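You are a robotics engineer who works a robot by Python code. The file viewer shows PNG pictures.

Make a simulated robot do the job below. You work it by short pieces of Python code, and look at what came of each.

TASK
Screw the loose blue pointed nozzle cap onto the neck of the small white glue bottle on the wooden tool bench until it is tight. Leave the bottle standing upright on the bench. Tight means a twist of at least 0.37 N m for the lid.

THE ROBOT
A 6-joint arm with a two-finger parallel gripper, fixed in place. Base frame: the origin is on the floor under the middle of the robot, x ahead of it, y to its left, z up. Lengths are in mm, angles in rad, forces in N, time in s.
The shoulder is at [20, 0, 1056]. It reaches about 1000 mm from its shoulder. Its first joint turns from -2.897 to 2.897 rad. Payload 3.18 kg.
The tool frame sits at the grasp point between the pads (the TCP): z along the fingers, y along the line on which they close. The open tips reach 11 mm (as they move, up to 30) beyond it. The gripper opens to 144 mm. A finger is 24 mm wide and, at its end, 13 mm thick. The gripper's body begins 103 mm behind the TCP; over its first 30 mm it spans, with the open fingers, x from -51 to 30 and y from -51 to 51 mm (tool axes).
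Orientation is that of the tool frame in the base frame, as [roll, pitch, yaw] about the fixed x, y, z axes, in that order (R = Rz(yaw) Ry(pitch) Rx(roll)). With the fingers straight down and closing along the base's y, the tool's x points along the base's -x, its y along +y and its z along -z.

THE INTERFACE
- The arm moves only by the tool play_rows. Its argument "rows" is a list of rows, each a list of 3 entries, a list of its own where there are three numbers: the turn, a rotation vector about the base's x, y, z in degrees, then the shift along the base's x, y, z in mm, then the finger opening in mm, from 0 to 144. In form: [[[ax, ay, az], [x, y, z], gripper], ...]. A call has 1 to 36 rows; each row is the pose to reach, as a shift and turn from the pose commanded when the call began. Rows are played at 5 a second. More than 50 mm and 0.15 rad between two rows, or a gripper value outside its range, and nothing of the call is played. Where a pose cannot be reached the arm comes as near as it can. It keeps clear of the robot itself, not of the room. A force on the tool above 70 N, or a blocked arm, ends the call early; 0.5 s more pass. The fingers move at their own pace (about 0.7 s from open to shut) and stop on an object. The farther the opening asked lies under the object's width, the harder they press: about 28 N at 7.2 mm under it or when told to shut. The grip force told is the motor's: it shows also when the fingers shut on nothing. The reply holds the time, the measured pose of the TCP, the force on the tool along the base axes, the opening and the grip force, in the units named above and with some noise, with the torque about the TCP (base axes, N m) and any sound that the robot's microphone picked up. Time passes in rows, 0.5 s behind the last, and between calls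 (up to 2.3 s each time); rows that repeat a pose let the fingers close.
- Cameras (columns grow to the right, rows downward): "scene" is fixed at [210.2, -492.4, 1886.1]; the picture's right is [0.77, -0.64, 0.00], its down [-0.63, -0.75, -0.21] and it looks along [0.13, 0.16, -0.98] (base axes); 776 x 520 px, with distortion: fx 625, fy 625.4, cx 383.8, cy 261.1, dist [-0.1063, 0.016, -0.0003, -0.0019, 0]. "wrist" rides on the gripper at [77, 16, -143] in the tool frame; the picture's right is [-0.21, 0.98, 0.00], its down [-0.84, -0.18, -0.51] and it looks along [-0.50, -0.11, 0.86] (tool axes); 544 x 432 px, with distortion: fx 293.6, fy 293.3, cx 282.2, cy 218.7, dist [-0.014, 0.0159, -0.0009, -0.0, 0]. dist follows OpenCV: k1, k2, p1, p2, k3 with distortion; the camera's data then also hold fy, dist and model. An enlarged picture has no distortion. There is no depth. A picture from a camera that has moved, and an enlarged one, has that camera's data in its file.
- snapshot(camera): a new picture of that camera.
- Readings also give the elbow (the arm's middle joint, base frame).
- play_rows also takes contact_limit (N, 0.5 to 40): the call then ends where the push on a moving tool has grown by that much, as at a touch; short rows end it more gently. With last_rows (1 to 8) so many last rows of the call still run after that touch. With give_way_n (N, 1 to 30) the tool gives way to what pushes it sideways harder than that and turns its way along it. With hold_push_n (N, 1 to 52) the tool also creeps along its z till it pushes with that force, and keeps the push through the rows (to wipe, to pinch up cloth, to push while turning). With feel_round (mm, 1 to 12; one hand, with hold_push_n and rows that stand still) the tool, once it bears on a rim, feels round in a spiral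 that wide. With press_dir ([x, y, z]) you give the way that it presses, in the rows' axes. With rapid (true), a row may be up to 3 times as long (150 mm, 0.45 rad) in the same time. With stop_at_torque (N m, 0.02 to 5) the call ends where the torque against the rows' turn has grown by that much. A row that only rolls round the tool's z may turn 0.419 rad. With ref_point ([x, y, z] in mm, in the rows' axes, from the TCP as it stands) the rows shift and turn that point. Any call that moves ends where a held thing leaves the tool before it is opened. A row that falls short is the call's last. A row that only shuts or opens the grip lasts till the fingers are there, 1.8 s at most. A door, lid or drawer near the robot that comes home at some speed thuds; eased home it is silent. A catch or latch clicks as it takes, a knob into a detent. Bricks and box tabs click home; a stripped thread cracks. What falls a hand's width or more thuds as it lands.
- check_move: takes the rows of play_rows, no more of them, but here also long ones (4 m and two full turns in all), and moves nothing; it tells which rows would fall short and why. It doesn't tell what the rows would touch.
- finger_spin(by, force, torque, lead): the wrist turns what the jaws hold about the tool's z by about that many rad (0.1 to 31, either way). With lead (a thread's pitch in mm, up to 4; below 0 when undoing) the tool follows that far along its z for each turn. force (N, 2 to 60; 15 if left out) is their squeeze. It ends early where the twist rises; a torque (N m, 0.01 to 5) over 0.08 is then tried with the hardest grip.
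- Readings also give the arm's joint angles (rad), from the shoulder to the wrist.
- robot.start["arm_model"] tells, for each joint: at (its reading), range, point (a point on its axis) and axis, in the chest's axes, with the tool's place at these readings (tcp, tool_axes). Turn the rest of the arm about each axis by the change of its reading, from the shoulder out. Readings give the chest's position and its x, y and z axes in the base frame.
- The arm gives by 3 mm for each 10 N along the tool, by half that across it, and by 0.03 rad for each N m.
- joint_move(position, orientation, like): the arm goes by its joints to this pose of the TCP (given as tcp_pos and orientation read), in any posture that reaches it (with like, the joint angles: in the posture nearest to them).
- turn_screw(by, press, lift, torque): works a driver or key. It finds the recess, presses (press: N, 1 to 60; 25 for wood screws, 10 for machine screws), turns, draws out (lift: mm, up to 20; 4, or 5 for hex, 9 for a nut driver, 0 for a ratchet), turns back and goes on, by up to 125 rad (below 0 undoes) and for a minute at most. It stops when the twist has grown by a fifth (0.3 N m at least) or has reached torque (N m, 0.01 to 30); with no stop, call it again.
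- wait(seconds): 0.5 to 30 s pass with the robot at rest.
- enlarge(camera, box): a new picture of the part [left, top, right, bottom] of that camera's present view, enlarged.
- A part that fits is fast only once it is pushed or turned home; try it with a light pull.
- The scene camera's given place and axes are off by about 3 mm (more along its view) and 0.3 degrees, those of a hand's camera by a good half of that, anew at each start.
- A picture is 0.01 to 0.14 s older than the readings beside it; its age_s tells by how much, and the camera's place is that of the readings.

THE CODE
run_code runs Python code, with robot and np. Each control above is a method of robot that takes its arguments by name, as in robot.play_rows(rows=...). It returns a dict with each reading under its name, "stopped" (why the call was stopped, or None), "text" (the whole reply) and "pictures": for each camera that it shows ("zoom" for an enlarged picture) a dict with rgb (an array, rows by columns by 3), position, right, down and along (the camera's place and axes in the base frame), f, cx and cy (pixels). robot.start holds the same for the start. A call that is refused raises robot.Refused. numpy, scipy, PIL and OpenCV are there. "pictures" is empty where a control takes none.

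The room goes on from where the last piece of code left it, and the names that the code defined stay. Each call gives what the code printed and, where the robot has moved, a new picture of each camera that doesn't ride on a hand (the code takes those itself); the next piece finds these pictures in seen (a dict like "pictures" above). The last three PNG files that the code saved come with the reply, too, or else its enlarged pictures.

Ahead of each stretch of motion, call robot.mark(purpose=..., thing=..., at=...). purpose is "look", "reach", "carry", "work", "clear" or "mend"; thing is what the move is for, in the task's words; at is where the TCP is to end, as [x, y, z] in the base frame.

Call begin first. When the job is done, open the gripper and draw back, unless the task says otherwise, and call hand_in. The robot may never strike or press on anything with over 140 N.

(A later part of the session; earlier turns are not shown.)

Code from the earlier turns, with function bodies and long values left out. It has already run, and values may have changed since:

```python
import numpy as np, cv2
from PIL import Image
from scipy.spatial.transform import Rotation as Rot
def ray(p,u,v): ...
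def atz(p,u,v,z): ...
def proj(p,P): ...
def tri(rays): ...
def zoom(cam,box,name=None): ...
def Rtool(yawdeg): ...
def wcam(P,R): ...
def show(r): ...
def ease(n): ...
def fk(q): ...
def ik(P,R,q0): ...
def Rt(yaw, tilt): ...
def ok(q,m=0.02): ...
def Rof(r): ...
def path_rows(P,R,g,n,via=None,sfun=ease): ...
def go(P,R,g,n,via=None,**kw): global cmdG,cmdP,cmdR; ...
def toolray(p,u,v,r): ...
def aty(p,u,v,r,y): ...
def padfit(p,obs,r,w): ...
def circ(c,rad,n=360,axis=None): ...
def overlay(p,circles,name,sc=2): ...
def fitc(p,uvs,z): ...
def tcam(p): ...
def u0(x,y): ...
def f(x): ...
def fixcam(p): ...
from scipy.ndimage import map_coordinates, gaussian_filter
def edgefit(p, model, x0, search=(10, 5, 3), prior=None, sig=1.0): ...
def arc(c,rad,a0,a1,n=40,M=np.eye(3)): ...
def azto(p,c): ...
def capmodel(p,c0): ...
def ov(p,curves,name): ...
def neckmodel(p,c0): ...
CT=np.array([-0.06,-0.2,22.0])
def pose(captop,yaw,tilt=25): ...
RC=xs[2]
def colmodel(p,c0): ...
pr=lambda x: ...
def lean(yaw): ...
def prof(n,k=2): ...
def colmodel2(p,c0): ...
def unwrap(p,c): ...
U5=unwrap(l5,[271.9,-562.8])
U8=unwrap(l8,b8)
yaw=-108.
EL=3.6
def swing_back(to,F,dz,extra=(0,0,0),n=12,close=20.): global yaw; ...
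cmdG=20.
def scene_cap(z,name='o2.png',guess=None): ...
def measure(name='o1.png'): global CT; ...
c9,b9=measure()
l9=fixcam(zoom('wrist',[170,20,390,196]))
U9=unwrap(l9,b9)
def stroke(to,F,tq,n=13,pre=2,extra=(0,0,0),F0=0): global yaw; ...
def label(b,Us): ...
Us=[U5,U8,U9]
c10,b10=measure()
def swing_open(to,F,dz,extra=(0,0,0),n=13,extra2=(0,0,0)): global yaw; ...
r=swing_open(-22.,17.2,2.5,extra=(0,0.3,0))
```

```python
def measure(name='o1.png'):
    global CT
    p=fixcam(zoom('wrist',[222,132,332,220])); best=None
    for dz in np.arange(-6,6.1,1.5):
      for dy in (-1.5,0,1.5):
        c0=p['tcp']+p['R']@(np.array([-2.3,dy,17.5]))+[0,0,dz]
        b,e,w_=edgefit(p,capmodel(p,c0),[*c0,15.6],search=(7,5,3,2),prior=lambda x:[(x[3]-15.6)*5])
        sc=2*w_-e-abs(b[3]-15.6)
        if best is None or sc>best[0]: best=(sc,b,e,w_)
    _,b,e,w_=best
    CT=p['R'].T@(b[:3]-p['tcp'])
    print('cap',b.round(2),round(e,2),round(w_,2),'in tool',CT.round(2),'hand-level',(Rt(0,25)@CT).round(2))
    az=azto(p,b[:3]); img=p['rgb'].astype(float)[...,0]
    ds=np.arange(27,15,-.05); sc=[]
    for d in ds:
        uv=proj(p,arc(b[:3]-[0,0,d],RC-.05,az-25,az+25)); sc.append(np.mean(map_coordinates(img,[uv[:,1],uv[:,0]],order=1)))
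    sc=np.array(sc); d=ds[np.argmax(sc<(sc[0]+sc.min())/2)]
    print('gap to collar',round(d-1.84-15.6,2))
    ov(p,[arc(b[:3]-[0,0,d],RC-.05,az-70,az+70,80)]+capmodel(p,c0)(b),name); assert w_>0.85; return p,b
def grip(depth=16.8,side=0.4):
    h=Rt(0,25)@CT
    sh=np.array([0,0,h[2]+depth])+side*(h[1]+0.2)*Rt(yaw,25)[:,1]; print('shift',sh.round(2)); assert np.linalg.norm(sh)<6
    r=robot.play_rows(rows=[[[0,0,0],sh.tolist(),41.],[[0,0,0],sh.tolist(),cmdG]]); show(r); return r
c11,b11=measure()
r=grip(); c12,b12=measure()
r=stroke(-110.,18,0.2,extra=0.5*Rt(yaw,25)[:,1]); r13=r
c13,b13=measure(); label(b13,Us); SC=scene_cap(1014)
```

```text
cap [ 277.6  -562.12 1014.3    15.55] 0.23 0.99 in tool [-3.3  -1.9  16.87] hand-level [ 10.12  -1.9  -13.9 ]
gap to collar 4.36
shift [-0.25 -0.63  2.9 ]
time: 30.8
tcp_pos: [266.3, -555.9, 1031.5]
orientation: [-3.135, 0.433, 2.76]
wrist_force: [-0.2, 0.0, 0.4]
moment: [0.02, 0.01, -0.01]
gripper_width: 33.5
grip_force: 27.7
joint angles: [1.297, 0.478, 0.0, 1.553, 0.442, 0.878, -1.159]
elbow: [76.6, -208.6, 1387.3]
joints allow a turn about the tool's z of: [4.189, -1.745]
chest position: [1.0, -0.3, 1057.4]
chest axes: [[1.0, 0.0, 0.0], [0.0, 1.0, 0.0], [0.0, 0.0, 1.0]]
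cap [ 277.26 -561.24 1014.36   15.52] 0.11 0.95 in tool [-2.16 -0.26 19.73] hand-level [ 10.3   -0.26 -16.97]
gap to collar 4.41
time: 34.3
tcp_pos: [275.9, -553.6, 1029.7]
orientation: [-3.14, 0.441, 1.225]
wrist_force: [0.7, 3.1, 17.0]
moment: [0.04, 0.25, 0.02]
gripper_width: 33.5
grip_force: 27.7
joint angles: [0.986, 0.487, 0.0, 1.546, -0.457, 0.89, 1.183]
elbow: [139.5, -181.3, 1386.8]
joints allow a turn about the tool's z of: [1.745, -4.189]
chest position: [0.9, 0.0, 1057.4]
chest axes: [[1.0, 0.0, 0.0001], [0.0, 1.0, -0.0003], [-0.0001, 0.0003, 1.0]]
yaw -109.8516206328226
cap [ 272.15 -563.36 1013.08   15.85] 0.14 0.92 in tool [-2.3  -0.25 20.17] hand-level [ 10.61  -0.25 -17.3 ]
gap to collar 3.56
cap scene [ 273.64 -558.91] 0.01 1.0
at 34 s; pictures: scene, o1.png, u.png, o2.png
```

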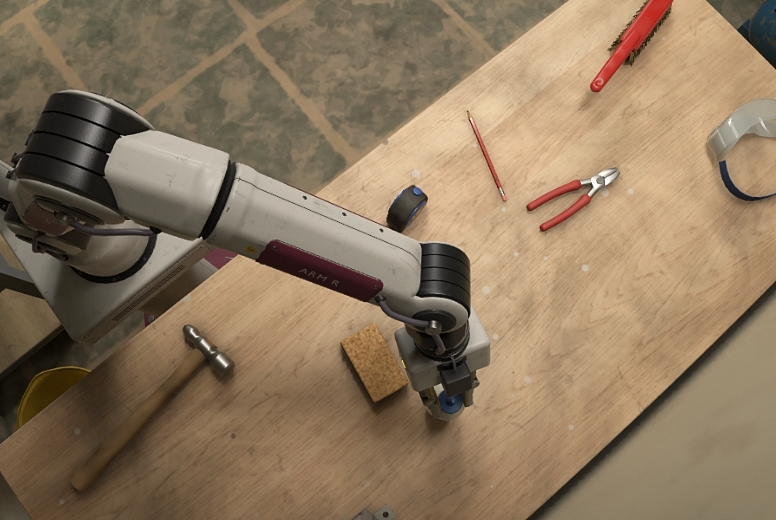

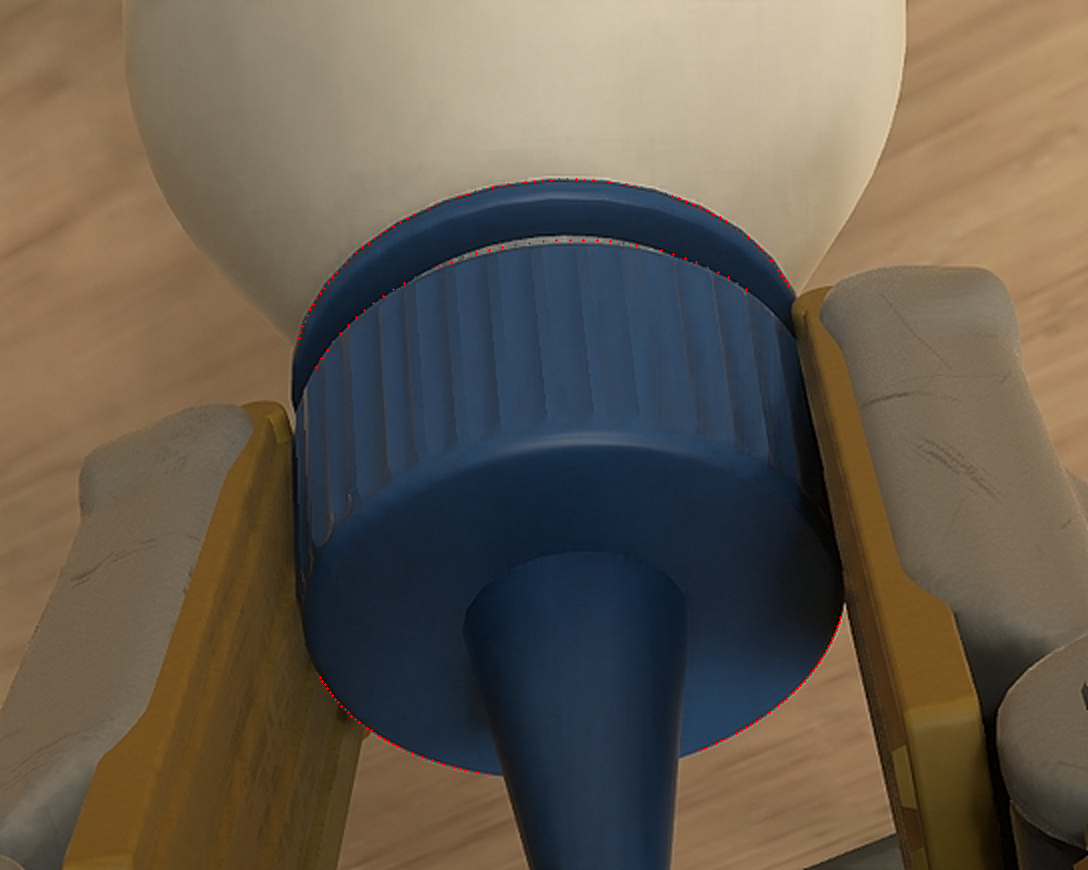

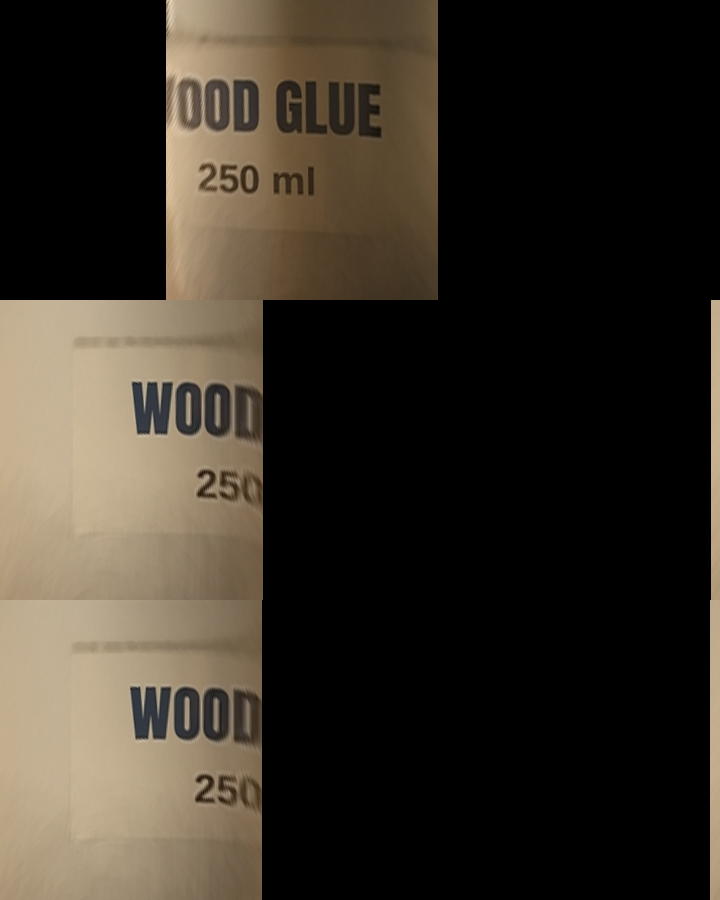

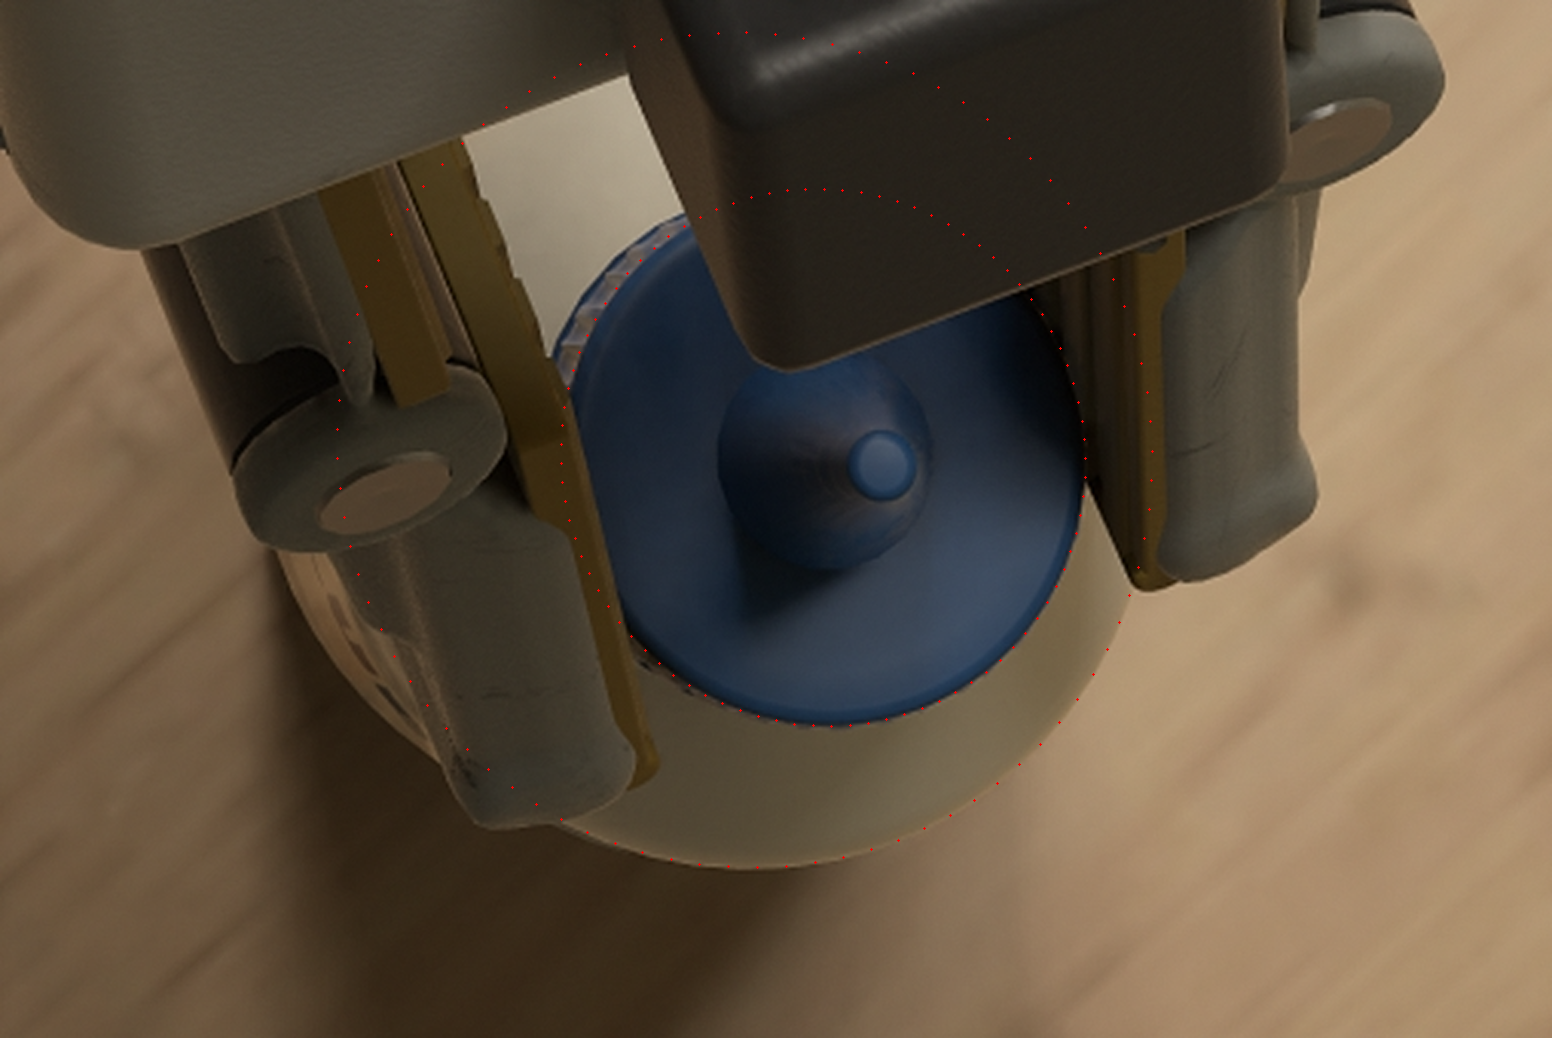

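```python
KL=0.025
def swing_grip(to,F,dz,extra=(0,0,0),n=13,extra2=(0,0,0),kl=None):
    global yaw
    kl=KL if kl is None else kl
    ref=Rt(yaw,25)@CT-EL*lean(yaw)
    sh=np.array([0,0,0.36*F+1])-kl*F*lean(yaw)+np.array(extra)
    rows=[[[0,0,0],sh.tolist(),cmdG],[[0,0,0],sh.tolist(),46.]]
    rows+=[[[0,0,float((to-yaw)*s)],(sh+(np.array([0,0,dz])+extra2)*s).tolist(),46.] for s in prof(n)]
    rows.append([rows[-1][0],rows[-1][1],cmdG])
    c=robot.check_move(rows=rows,ref_point=ref.tolist())['text']
    if 'every row' not in c: raise RuntimeError(c)
    robot.mark(purpose='work',thing='blue nozzle cap',at=pose([277,-562,1013],to)[0].tolist())
    r=robot.play_rows(rows=rows,ref_point=ref.tolist()); show(r); yaw=to; return r
def stroke(to,F,tq,n=13,pre=2,extra=(0,0,0),F0=0,sh0=(0,0,0)):
    global yaw
    ref=Rt(yaw,25)@CT-(EL+KL*F)*lean(yaw)
    sh=KL*(F-F0)*lean(yaw)+np.array(sh0)
    rows=[[[0,0,0],(sh*(i+1)/pre).tolist(),cmdG] for i in range(pre)]
    rows+=[[[0,0,float((to-yaw)*s)],(sh+np.array(extra)*s).tolist(),cmdG] for s in prof(n)]
    c=robot.check_move(rows=rows,ref_point=ref.tolist())['text']
    if 'every row' not in c: raise RuntimeError(c)
    robot.mark(purpose='work',thing='blue nozzle cap',at=pose([275,-562,1012],to)[0].tolist())
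    r=robot.play_rows(rows=rows,ref_point=ref.tolist(),hold_push_n=F,press_dir=[0,0,-1],stop_at_torque=tq); show(r)
    y=Rof(r)[:,1]; ym=np.degrees(np.arctan2(-y[0],y[1])); print('yaw',ym)
    yaw=to if r['stopped'] is None else ym
    d=(Rof(r)@CT-EL*lean(ym))/1000
    print('torque about cap axis',round(r['moment'][2]-np.cross(d,r['wrist_force'])[2],3))
    return r
r=swing_grip(-22.,17.,1.0,extra2=0.7*lean(-22)-0.6*Rt(-22,25)[:,1],kl=0.057); r14=r
c14,b14=measure()
assert 14<-(Rt(0,25)@CT)[2]<20
r=stroke(-110.,18,0.2,extra=0.5*Rt(yaw,25)[:,1]); r15=r
c15,b15=measure(); label(b15,Us); SC=scene_cap(1013)
```

```text
time: 38.7
tcp_pos: [267.3, -557.3, 1028.0]
orientation: [-3.137, 0.432, 2.761]
wrist_force: [0.5, -0.1, 0.3]
moment: [-0.02, 0.01, -0.03]
gripper_width: 32.8
grip_force: 28.6
joint angles: [1.297, 0.483, 0.0, 1.553, 0.443, 0.876, -1.164]
elbow: [79.3, -210.2, 1387.0]
joints allow a turn about the tool's z of: [4.189, -1.745]
chest position: [1.0, -0.3, 1057.4]
chest axes: [[1.0, 0.0, 0.0], [0.0, 1.0, 0.0], [0.0, 0.0, 1.0]]
cap [ 276.94 -562.72 1013.51   15.88] 0.07 0.91 in tool [-3.36 -0.3  18.38] hand-level [ 10.81  -0.3  -15.24]
gap to collar 3.56
time: 42.2
tcp_pos: [276.7, -554.0, 1027.4]
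orientation: [-3.137, 0.443, 1.228]
wrist_force: [-1.2, 0.2, 16.9]
moment: [0.04, 0.26, 0.11]
gripper_width: 32.8
grip_force: 28.2
joint angles: [0.986, 0.489, 0.0, 1.548, -0.464, 0.883, 1.187]
elbow: [142.5, -180.1, 1387.3]
joints allow a turn about the tool's z of: [1.745, -4.189]
chest position: [0.9, -0.1, 1057.4]
chest axes: [[1.0, 0.0, 0.0001], [0.0, 1.0, -0.0002], [-0.0001, 0.0002, 1.0]]
yaw -109.75357869718005
torque about cap axis 0.119
cap [ 272.07 -565.49 1013.27   16.21] 0.03 0.97 in tool [-3.71 -0.29 19.03] hand-level [ 11.4   -0.29 -15.68]
gap to collar 3.71
cap scene [ 273.8  -560.19] 0.05 1.0
at 42 s; pictures: scene, o1.png, u.png, o2.png
```

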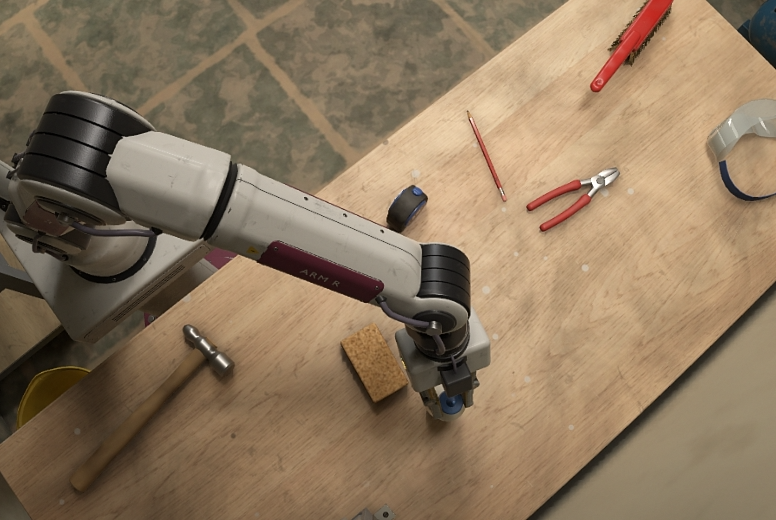

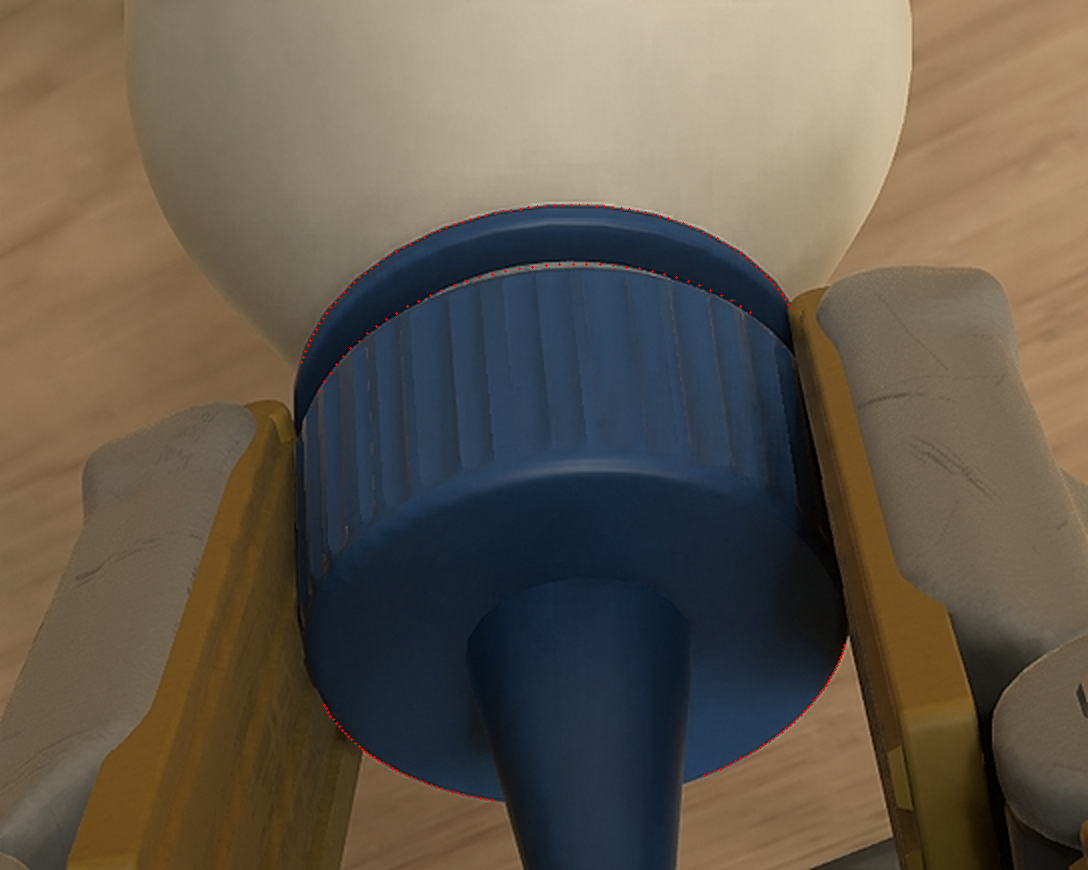

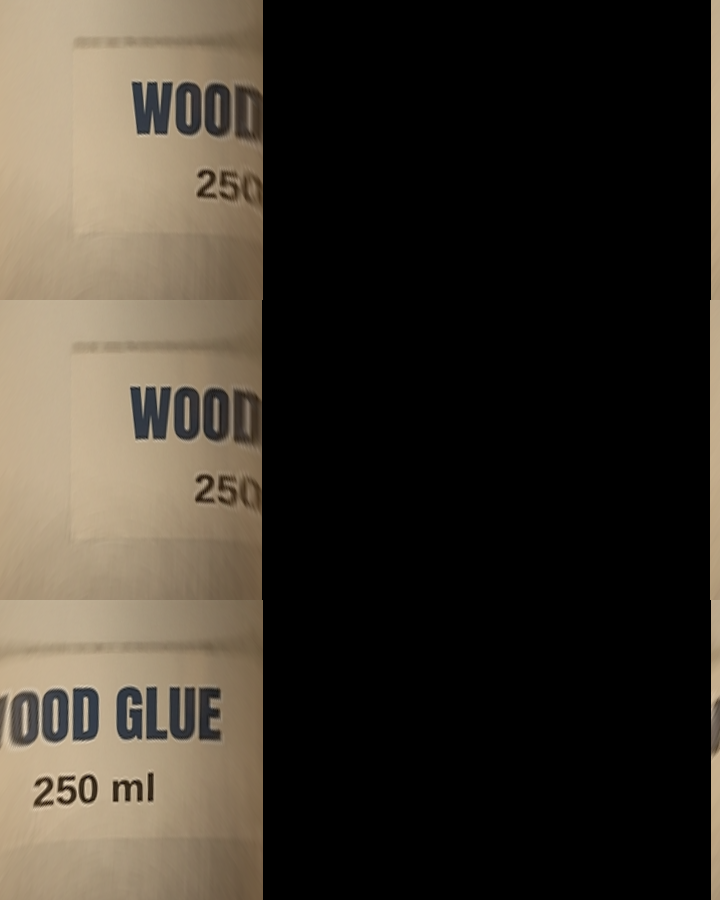

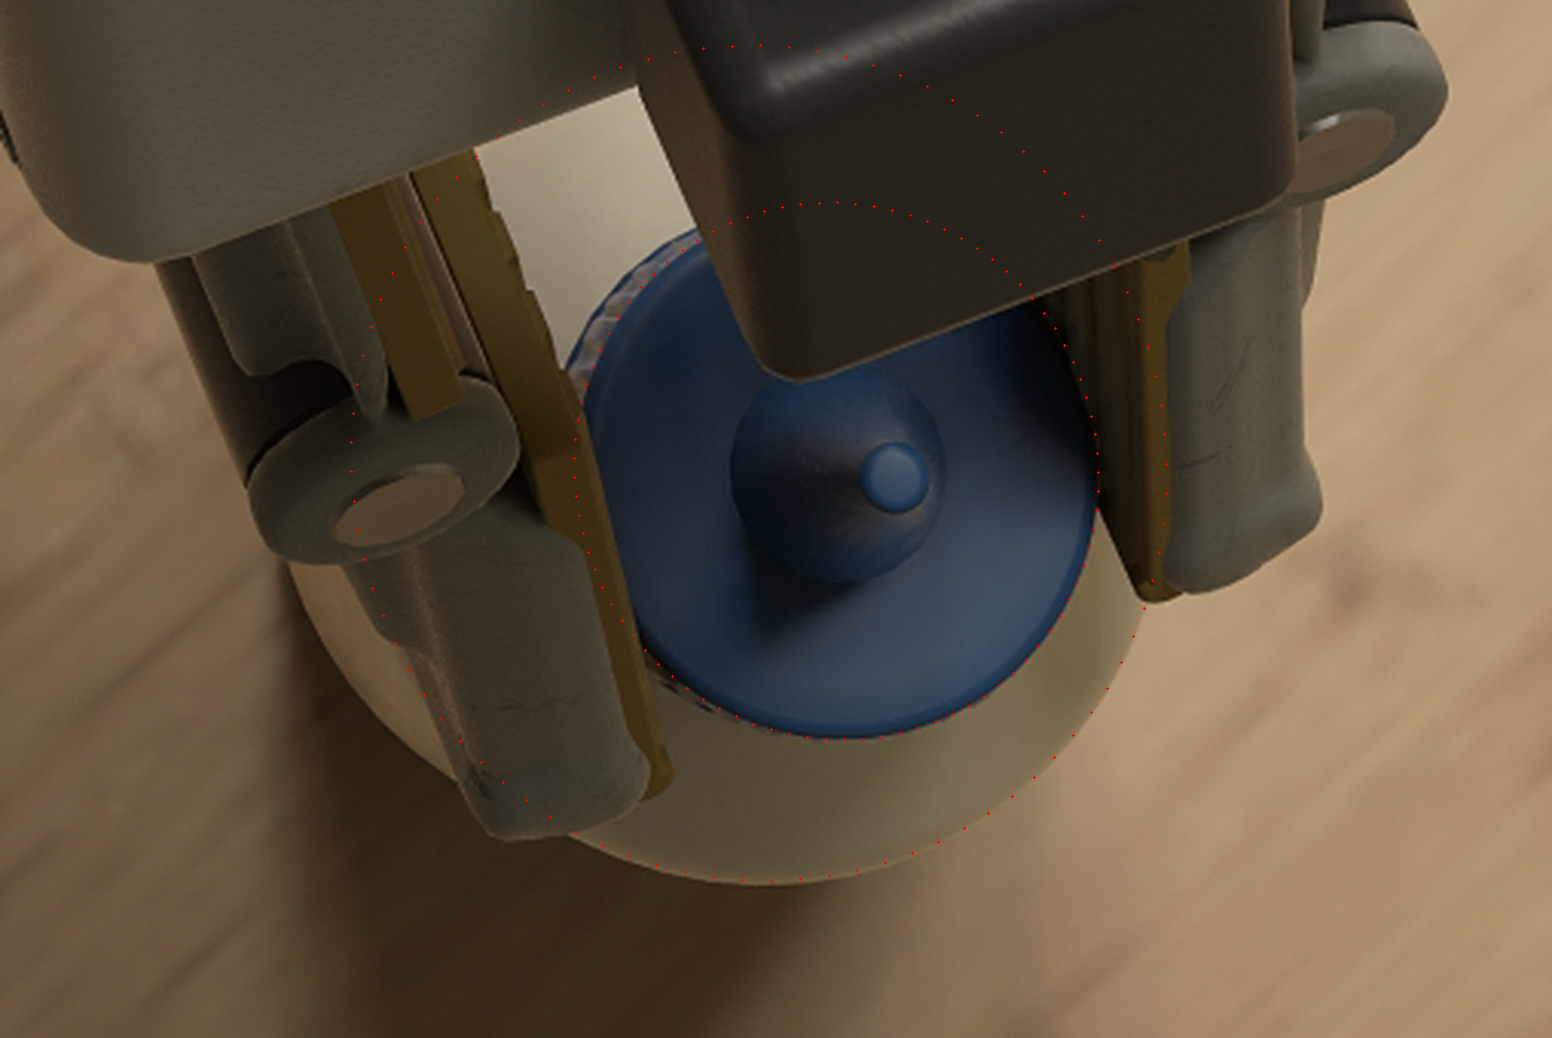

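```python
r=swing_grip(-28.,17.,2.8,extra2=1.5*lean(-28)-0.6*Rt(-28,25)[:,1],n=12); r16=r
c16,b16=measure(); label(b16,Us); SC=scene_cap(1013)
```

```text
time: 46.4
tcp_pos: [269.9, -557.0, 1029.3]
orientation: [-3.136, 0.431, 2.656]
wrist_force: [-0.1, 0.0, -0.4]
moment: [0.0, -0.01, 0.01]
gripper_width: 33.1
grip_force: 27.9
joint angles: [1.278, 0.463, 0.0, 1.585, 0.412, 0.822, -1.03]
elbow: [81.8, -200.1, 1390.4]
joints allow a turn about the tool's z of: [4.014, -1.92]
chest position: [1.0, -0.3, 1057.4]
chest axes: [[1.0, 0.0, 0.0], [0.0, 1.0, 0.0], [0.0, 0.0, 1.0]]
cap [ 277.73 -561.32 1014.3    15.76] 0.22 0.98 in tool [-1.52 -0.27 18.77] hand-level [  9.31  -0.27 -16.37]
gap to collar 3.36
cap scene [ 274.43 -559.22] 0.25 1.0
at 46 s; pictures: scene, o1.png, u.png, o2.png
```

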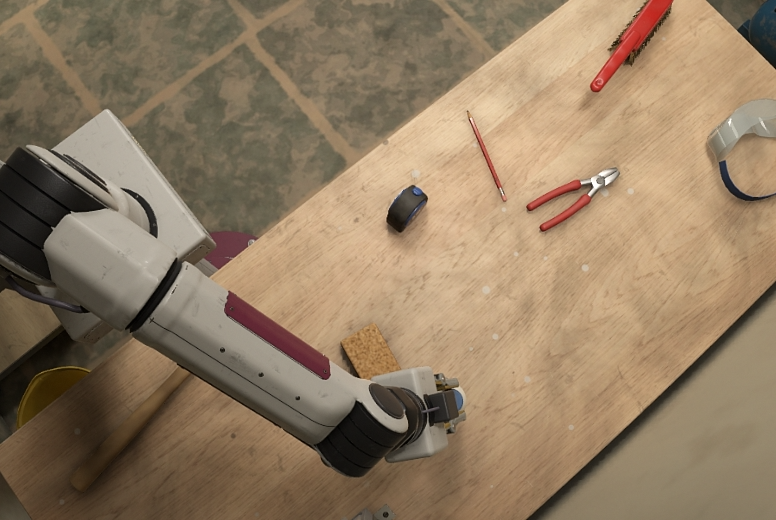

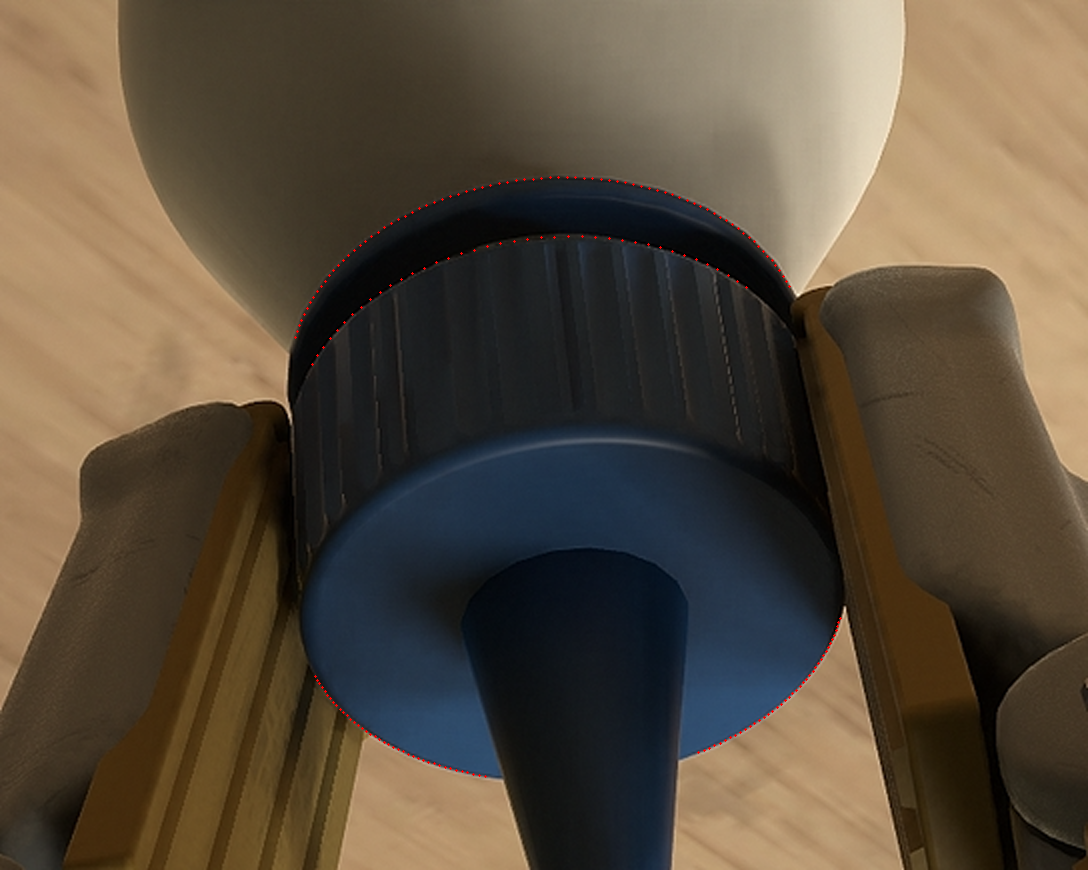

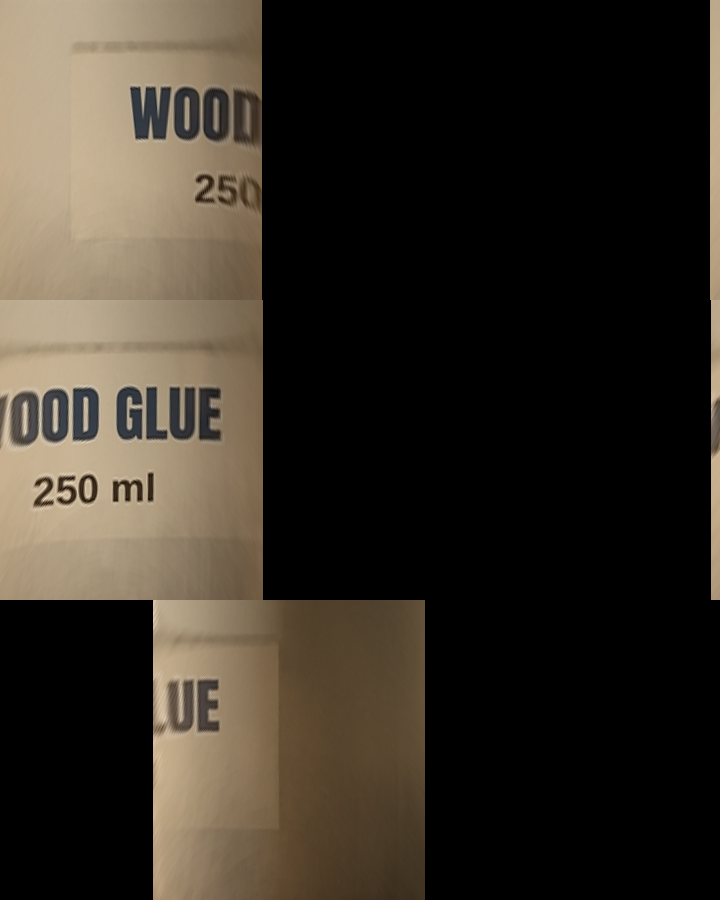

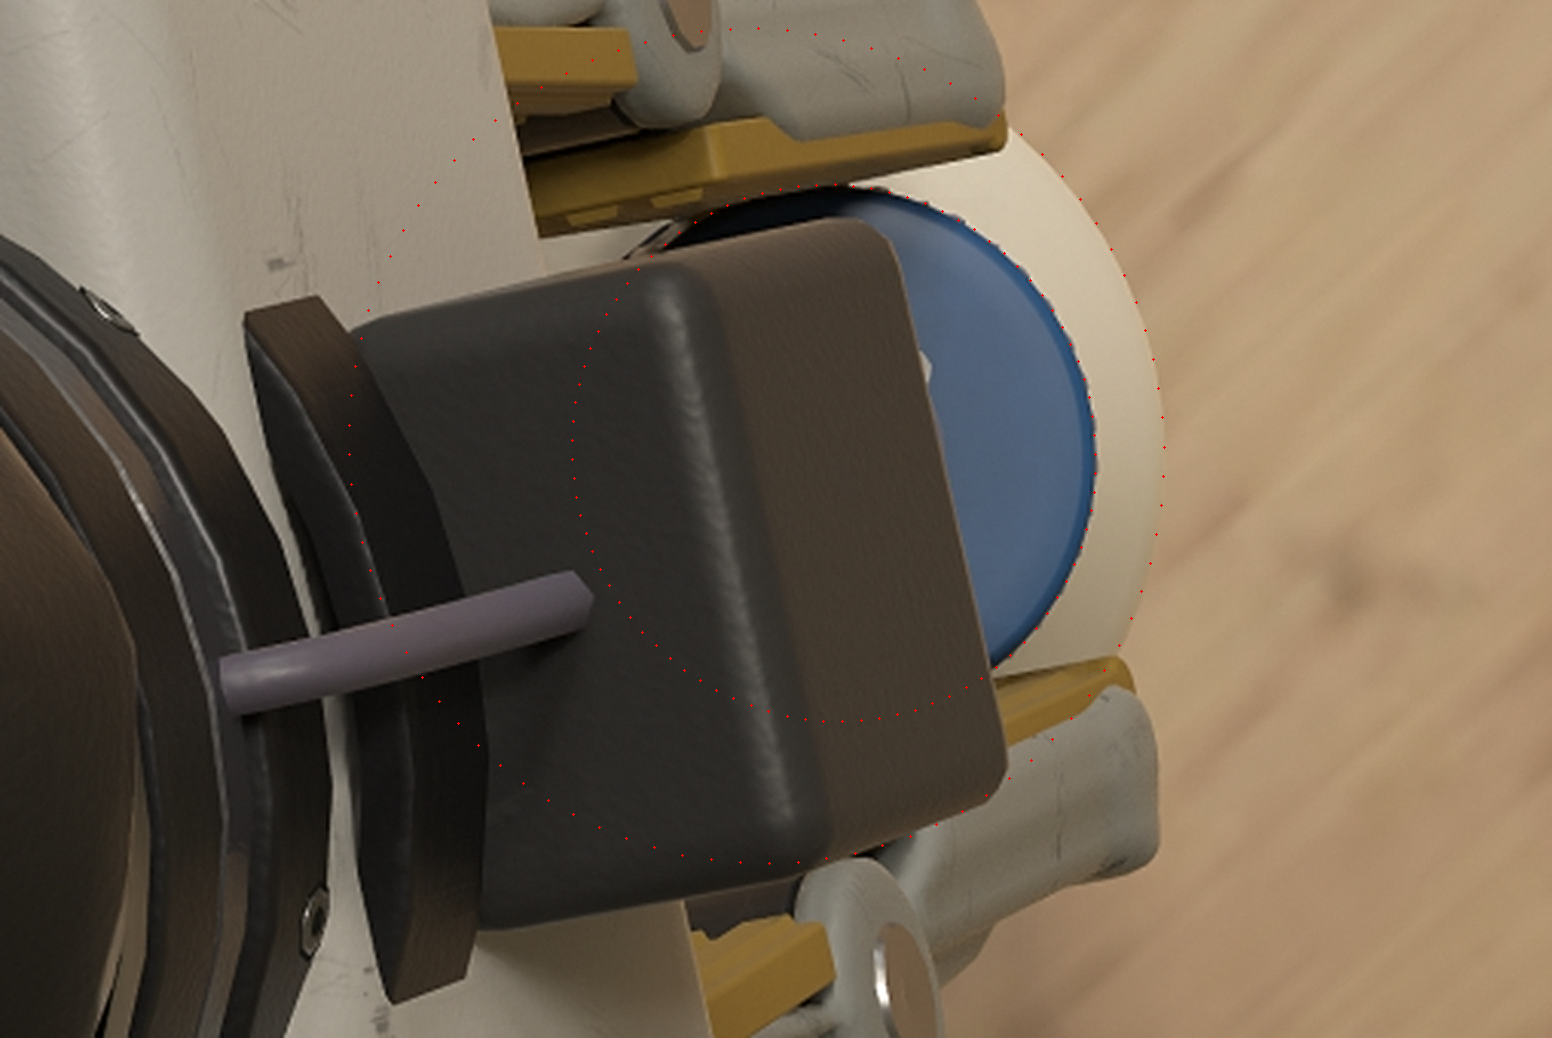

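```python
def report(r):
    y=Rof(r)[:,1]; ym=np.degrees(np.arctan2(-y[0],y[1]))
    d=(Rof(r)@CT-EL*lean(ym))/1000; F=np.array(r['wrist_force']); M=np.array(r['moment'])
    base=np.array([d[0],d[1],(878-r['tcp_pos'][2])/1000]); Mb=M-np.cross(base,F)
    print('yaw',round(ym,1),'axis torque',round(Mb[2],3),'COP',np.round([-Mb[1]/F[2]*1000,Mb[0]/F[2]*1000],1),'F l,y',round(F@lean(ym),1),round(F@y,1)); return ym
def tighten(dy,F,F0,n=5,pre=3,tq=0.55,sh0=(0,0,0),untilt=0.02):
    global yaw
    ref=Rt(yaw,25)@CT-(EL+KL*F)*lean(yaw)+[0,0,-6]
    sh=KL*(F-F0)*lean(yaw)+np.array(sh0); ut=untilt*(F-F0); rows=[]
    for i in range(pre):
        s=(i+1)/pre; rows.append([Rot.from_matrix(Rt(yaw,25-ut*s)@Rt(yaw,25).T).as_rotvec(degrees=True).tolist(),(sh*s).tolist(),cmdG])
    for i in range(n):
        s=(i+1)/n; rows.append([Rot.from_matrix(Rt(yaw+dy*s,25-ut)@Rt(yaw,25).T).as_rotvec(degrees=True).tolist(),sh.tolist(),cmdG])
    c=robot.check_move(rows=rows,ref_point=ref.tolist())['text']
    if 'every row' not in c: raise RuntimeError(c)
    robot.mark(purpose='work',thing='blue nozzle cap',at=pose([276,-562,1010],yaw+dy)[0].tolist())
    kw={'stop_at_torque':tq} if tq else {}
    r=robot.play_rows(rows=rows,ref_point=ref.tolist(),hold_push_n=F,press_dir=[0,0,-1],**kw); show(r)
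    ym=report(r); yaw=yaw+dy if r['stopped'] is None else ym
    return r
r=tighten(-18,36,0,n=6,untilt=0,sh0=(-0.2,-0.3,0)); r17=r
c17,b17=measure(); label(b17,Us); SC=scene_cap(1013)
```

```text
time: 48.7
tcp_pos: [270.4, -560.0, 1029.2]
orientation: [-3.137, 0.46, 2.345]
wrist_force: [2.1, 1.8, 35.6]
moment: [-0.12, -0.2, 0.27]
gripper_width: 33.1
grip_force: 27.3
joint angles: [1.229, 0.415, 0.0, 1.676, 0.305, 0.651, -0.639]
elbow: [83.8, -182.5, 1400.2]
joints allow a turn about the tool's z of: [3.665, -2.269]
chest position: [0.8, 0.2, 1057.4]
chest axes: [[1.0, 0.0, 0.0002], [0.0, 1.0, -0.0005], [-0.0002, 0.0005, 1.0]]
yaw -45.8 axis torque 0.253 COP [-7.3 -6.4] F l,y 0.2 2.6
cap [ 277.61 -568.22 1012.81   15.88] 0.2 0.94 in tool [-2.04 -0.27 18.9 ] hand-level [  9.84  -0.27 -16.27]
gap to collar 3.46
cap scene [ 274.94 -562.57] 0.44 0.7416666666666667
at 49 s; pictures: scene, o1.png, u.png, o2.png
```

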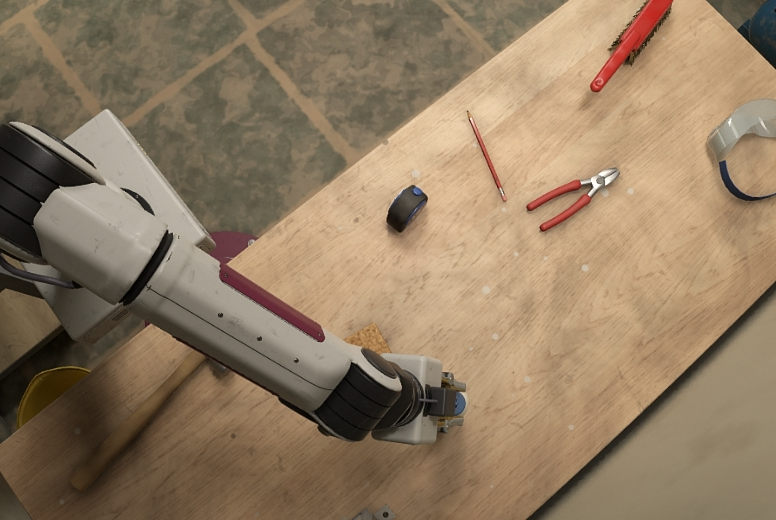

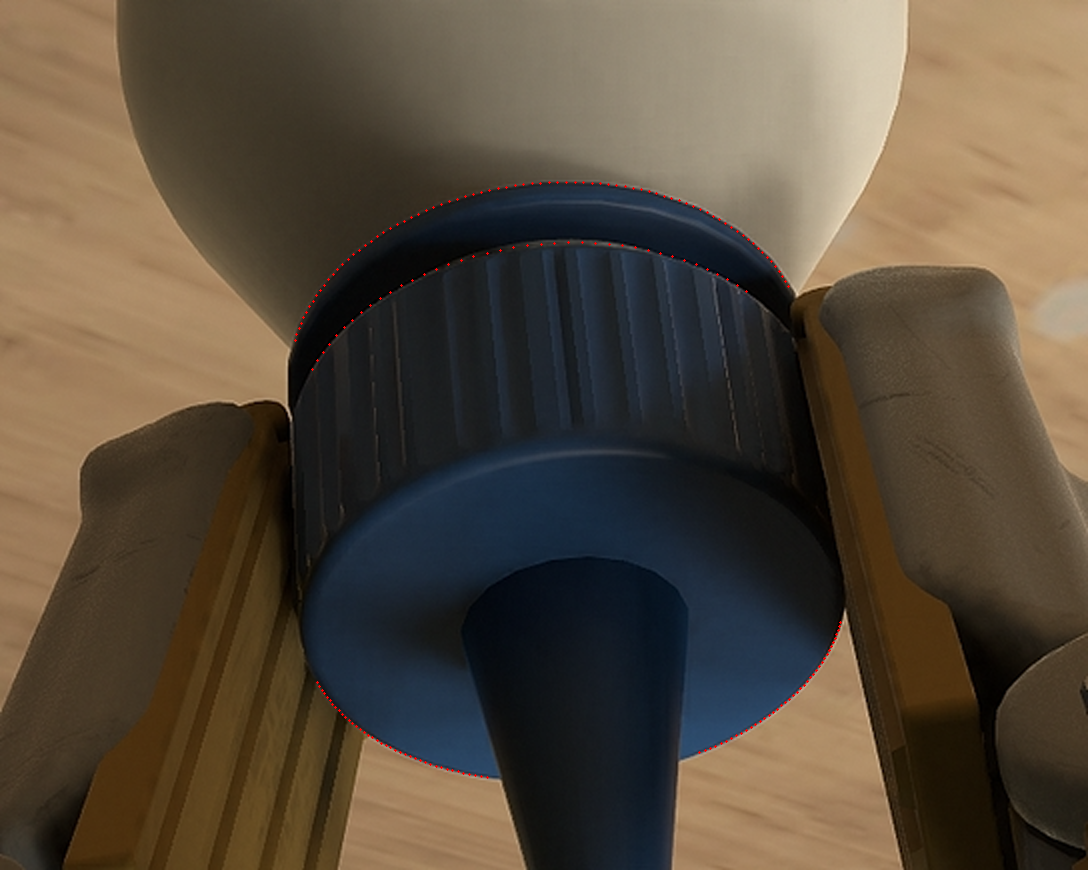

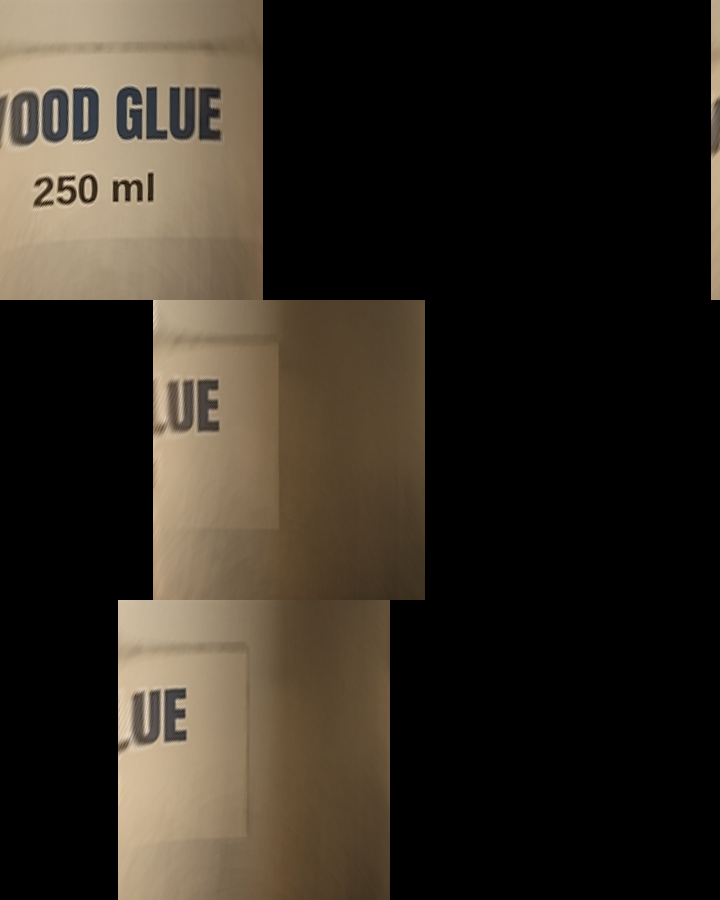

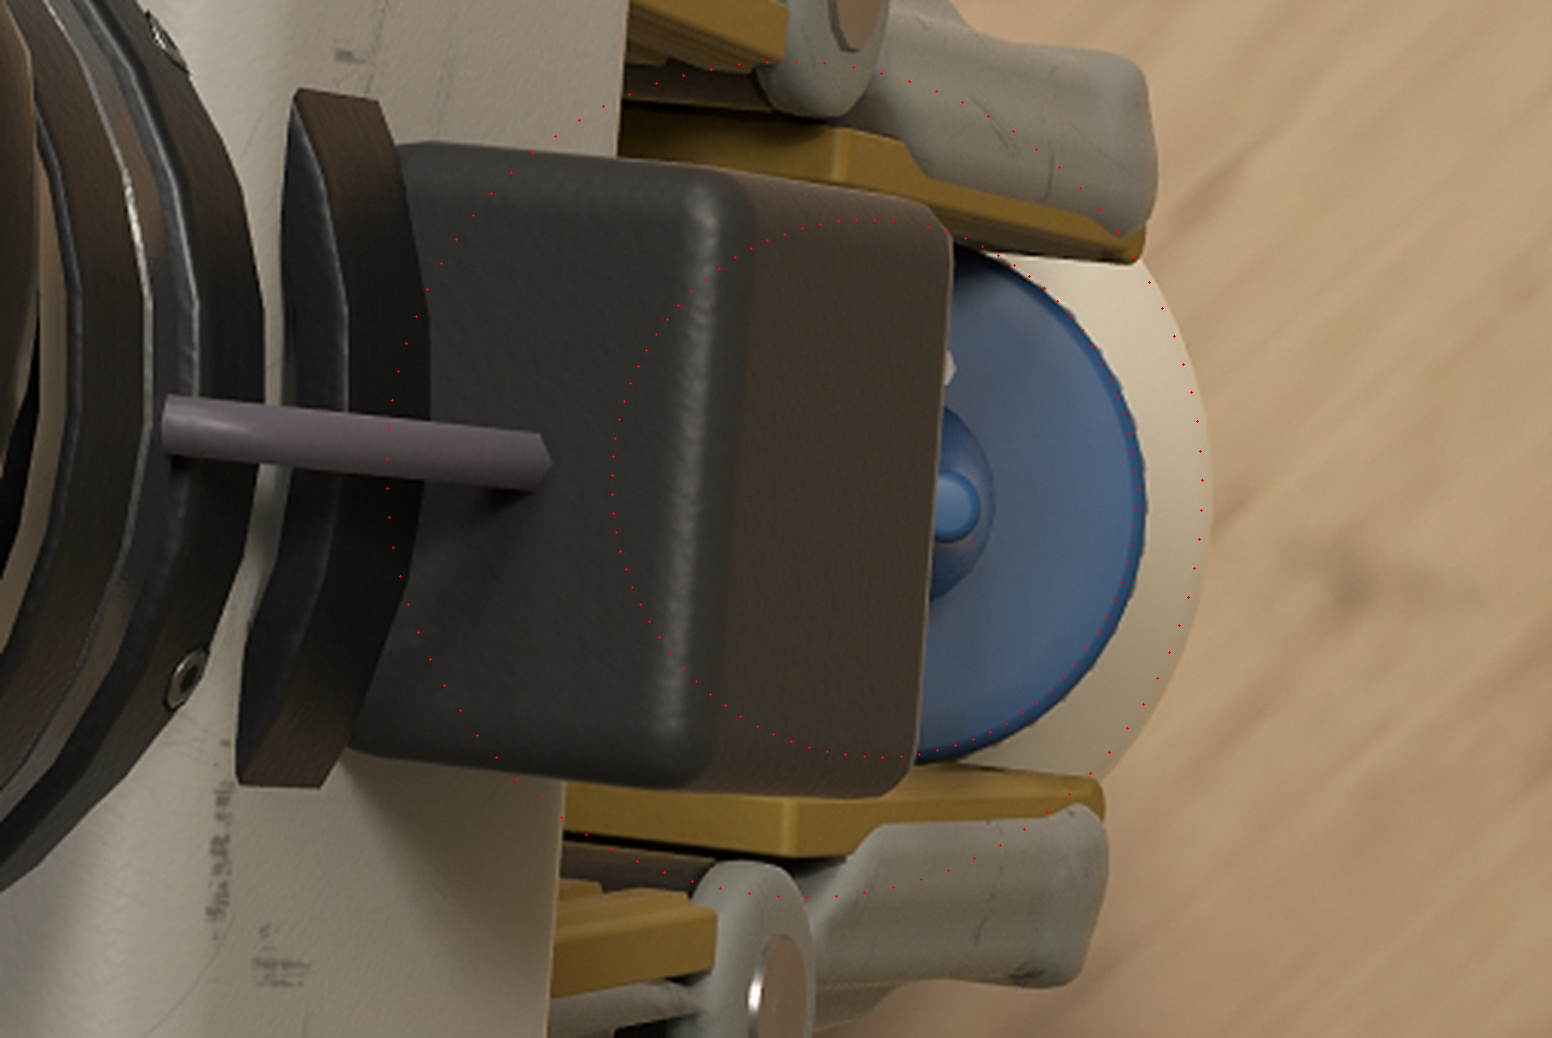

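```python
def press_turn(dz,dy,n=3,pre=3,hold=0,tq=None,rad=0.18,ut=0.11):
    global yaw
    ref=Rt(yaw,25)@CT-EL*lean(yaw)+[0,0,-6]
    sh=np.array([0,0,-dz])-rad*dz*lean(-66); u=ut*dz; rows=[]
    for i in range(pre):
        s=(i+1)/pre; rows.append([Rot.from_matrix(Rt(yaw,25-u*s)@Rt(yaw,25).T).as_rotvec(degrees=True).tolist(),(sh*s).tolist(),cmdG])
    for i in range(n):
        s=(i+1)/n; rows.append([Rot.from_matrix(Rt(yaw+dy*s,25-u)@Rt(yaw,25).T).as_rotvec(degrees=True).tolist(),sh.tolist(),cmdG])
    rows+=[rows[-1]]*hold
    c=robot.check_move(rows=rows,ref_point=ref.tolist())['text']
    if 'every row' not in c: raise RuntimeError(c)
    robot.mark(purpose='work',thing='blue nozzle cap',at=pose([277,-566,1010],yaw+dy)[0].tolist())
    kw={'stop_at_torque':tq} if tq else {}
    r=robot.play_rows(rows=rows,ref_point=ref.tolist(),**kw); show(r)
    ym=report(r); yaw=yaw+dy if r['stopped'] is None else ym
    return r
SC=np.array([275.1,-563.4])
r=press_turn(6,-8); r18=r
c18,b18=measure(); label(b18,Us); SC=scene_cap(1013)
```

```text
time: 50.3
tcp_pos: [272.1, -558.1, 1024.7]
orientation: [-3.137, 0.453, 2.208]
wrist_force: [-1.1, 1.0, 38.3]
moment: [-0.14, -0.07, 0.29]
gripper_width: 32.8
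grip_force: 27.2
joint angles: [1.194, 0.408, 0.0, 1.698, 0.19, 0.602, -0.394]
elbow: [91.0, -179.3, 1401.6]
joints allow a turn about the tool's z of: [3.316, -2.618]
chest position: [-0.3, 0.3, 1056.4]
chest axes: [[1.0, 0.0, 0.0003], [0.0, 1.0, -0.0006], [-0.0003, 0.0006, 1.0]]
yaw -53.6 axis torque 0.292 COP [ 2.5 -2. ] F l,y -1.5 -0.5
cap [ 277.13 -567.92 1012.97   15.89] 0.08 0.93 in tool [-4.17 -0.27 15.07] hand-level [ 10.15  -0.27 -11.9 ]
gap to collar 3.46
cap scene [ 275.   -563.46] 0.25 1.0
at 50 s; pictures: scene, o1.png, u.png, o2.png
```

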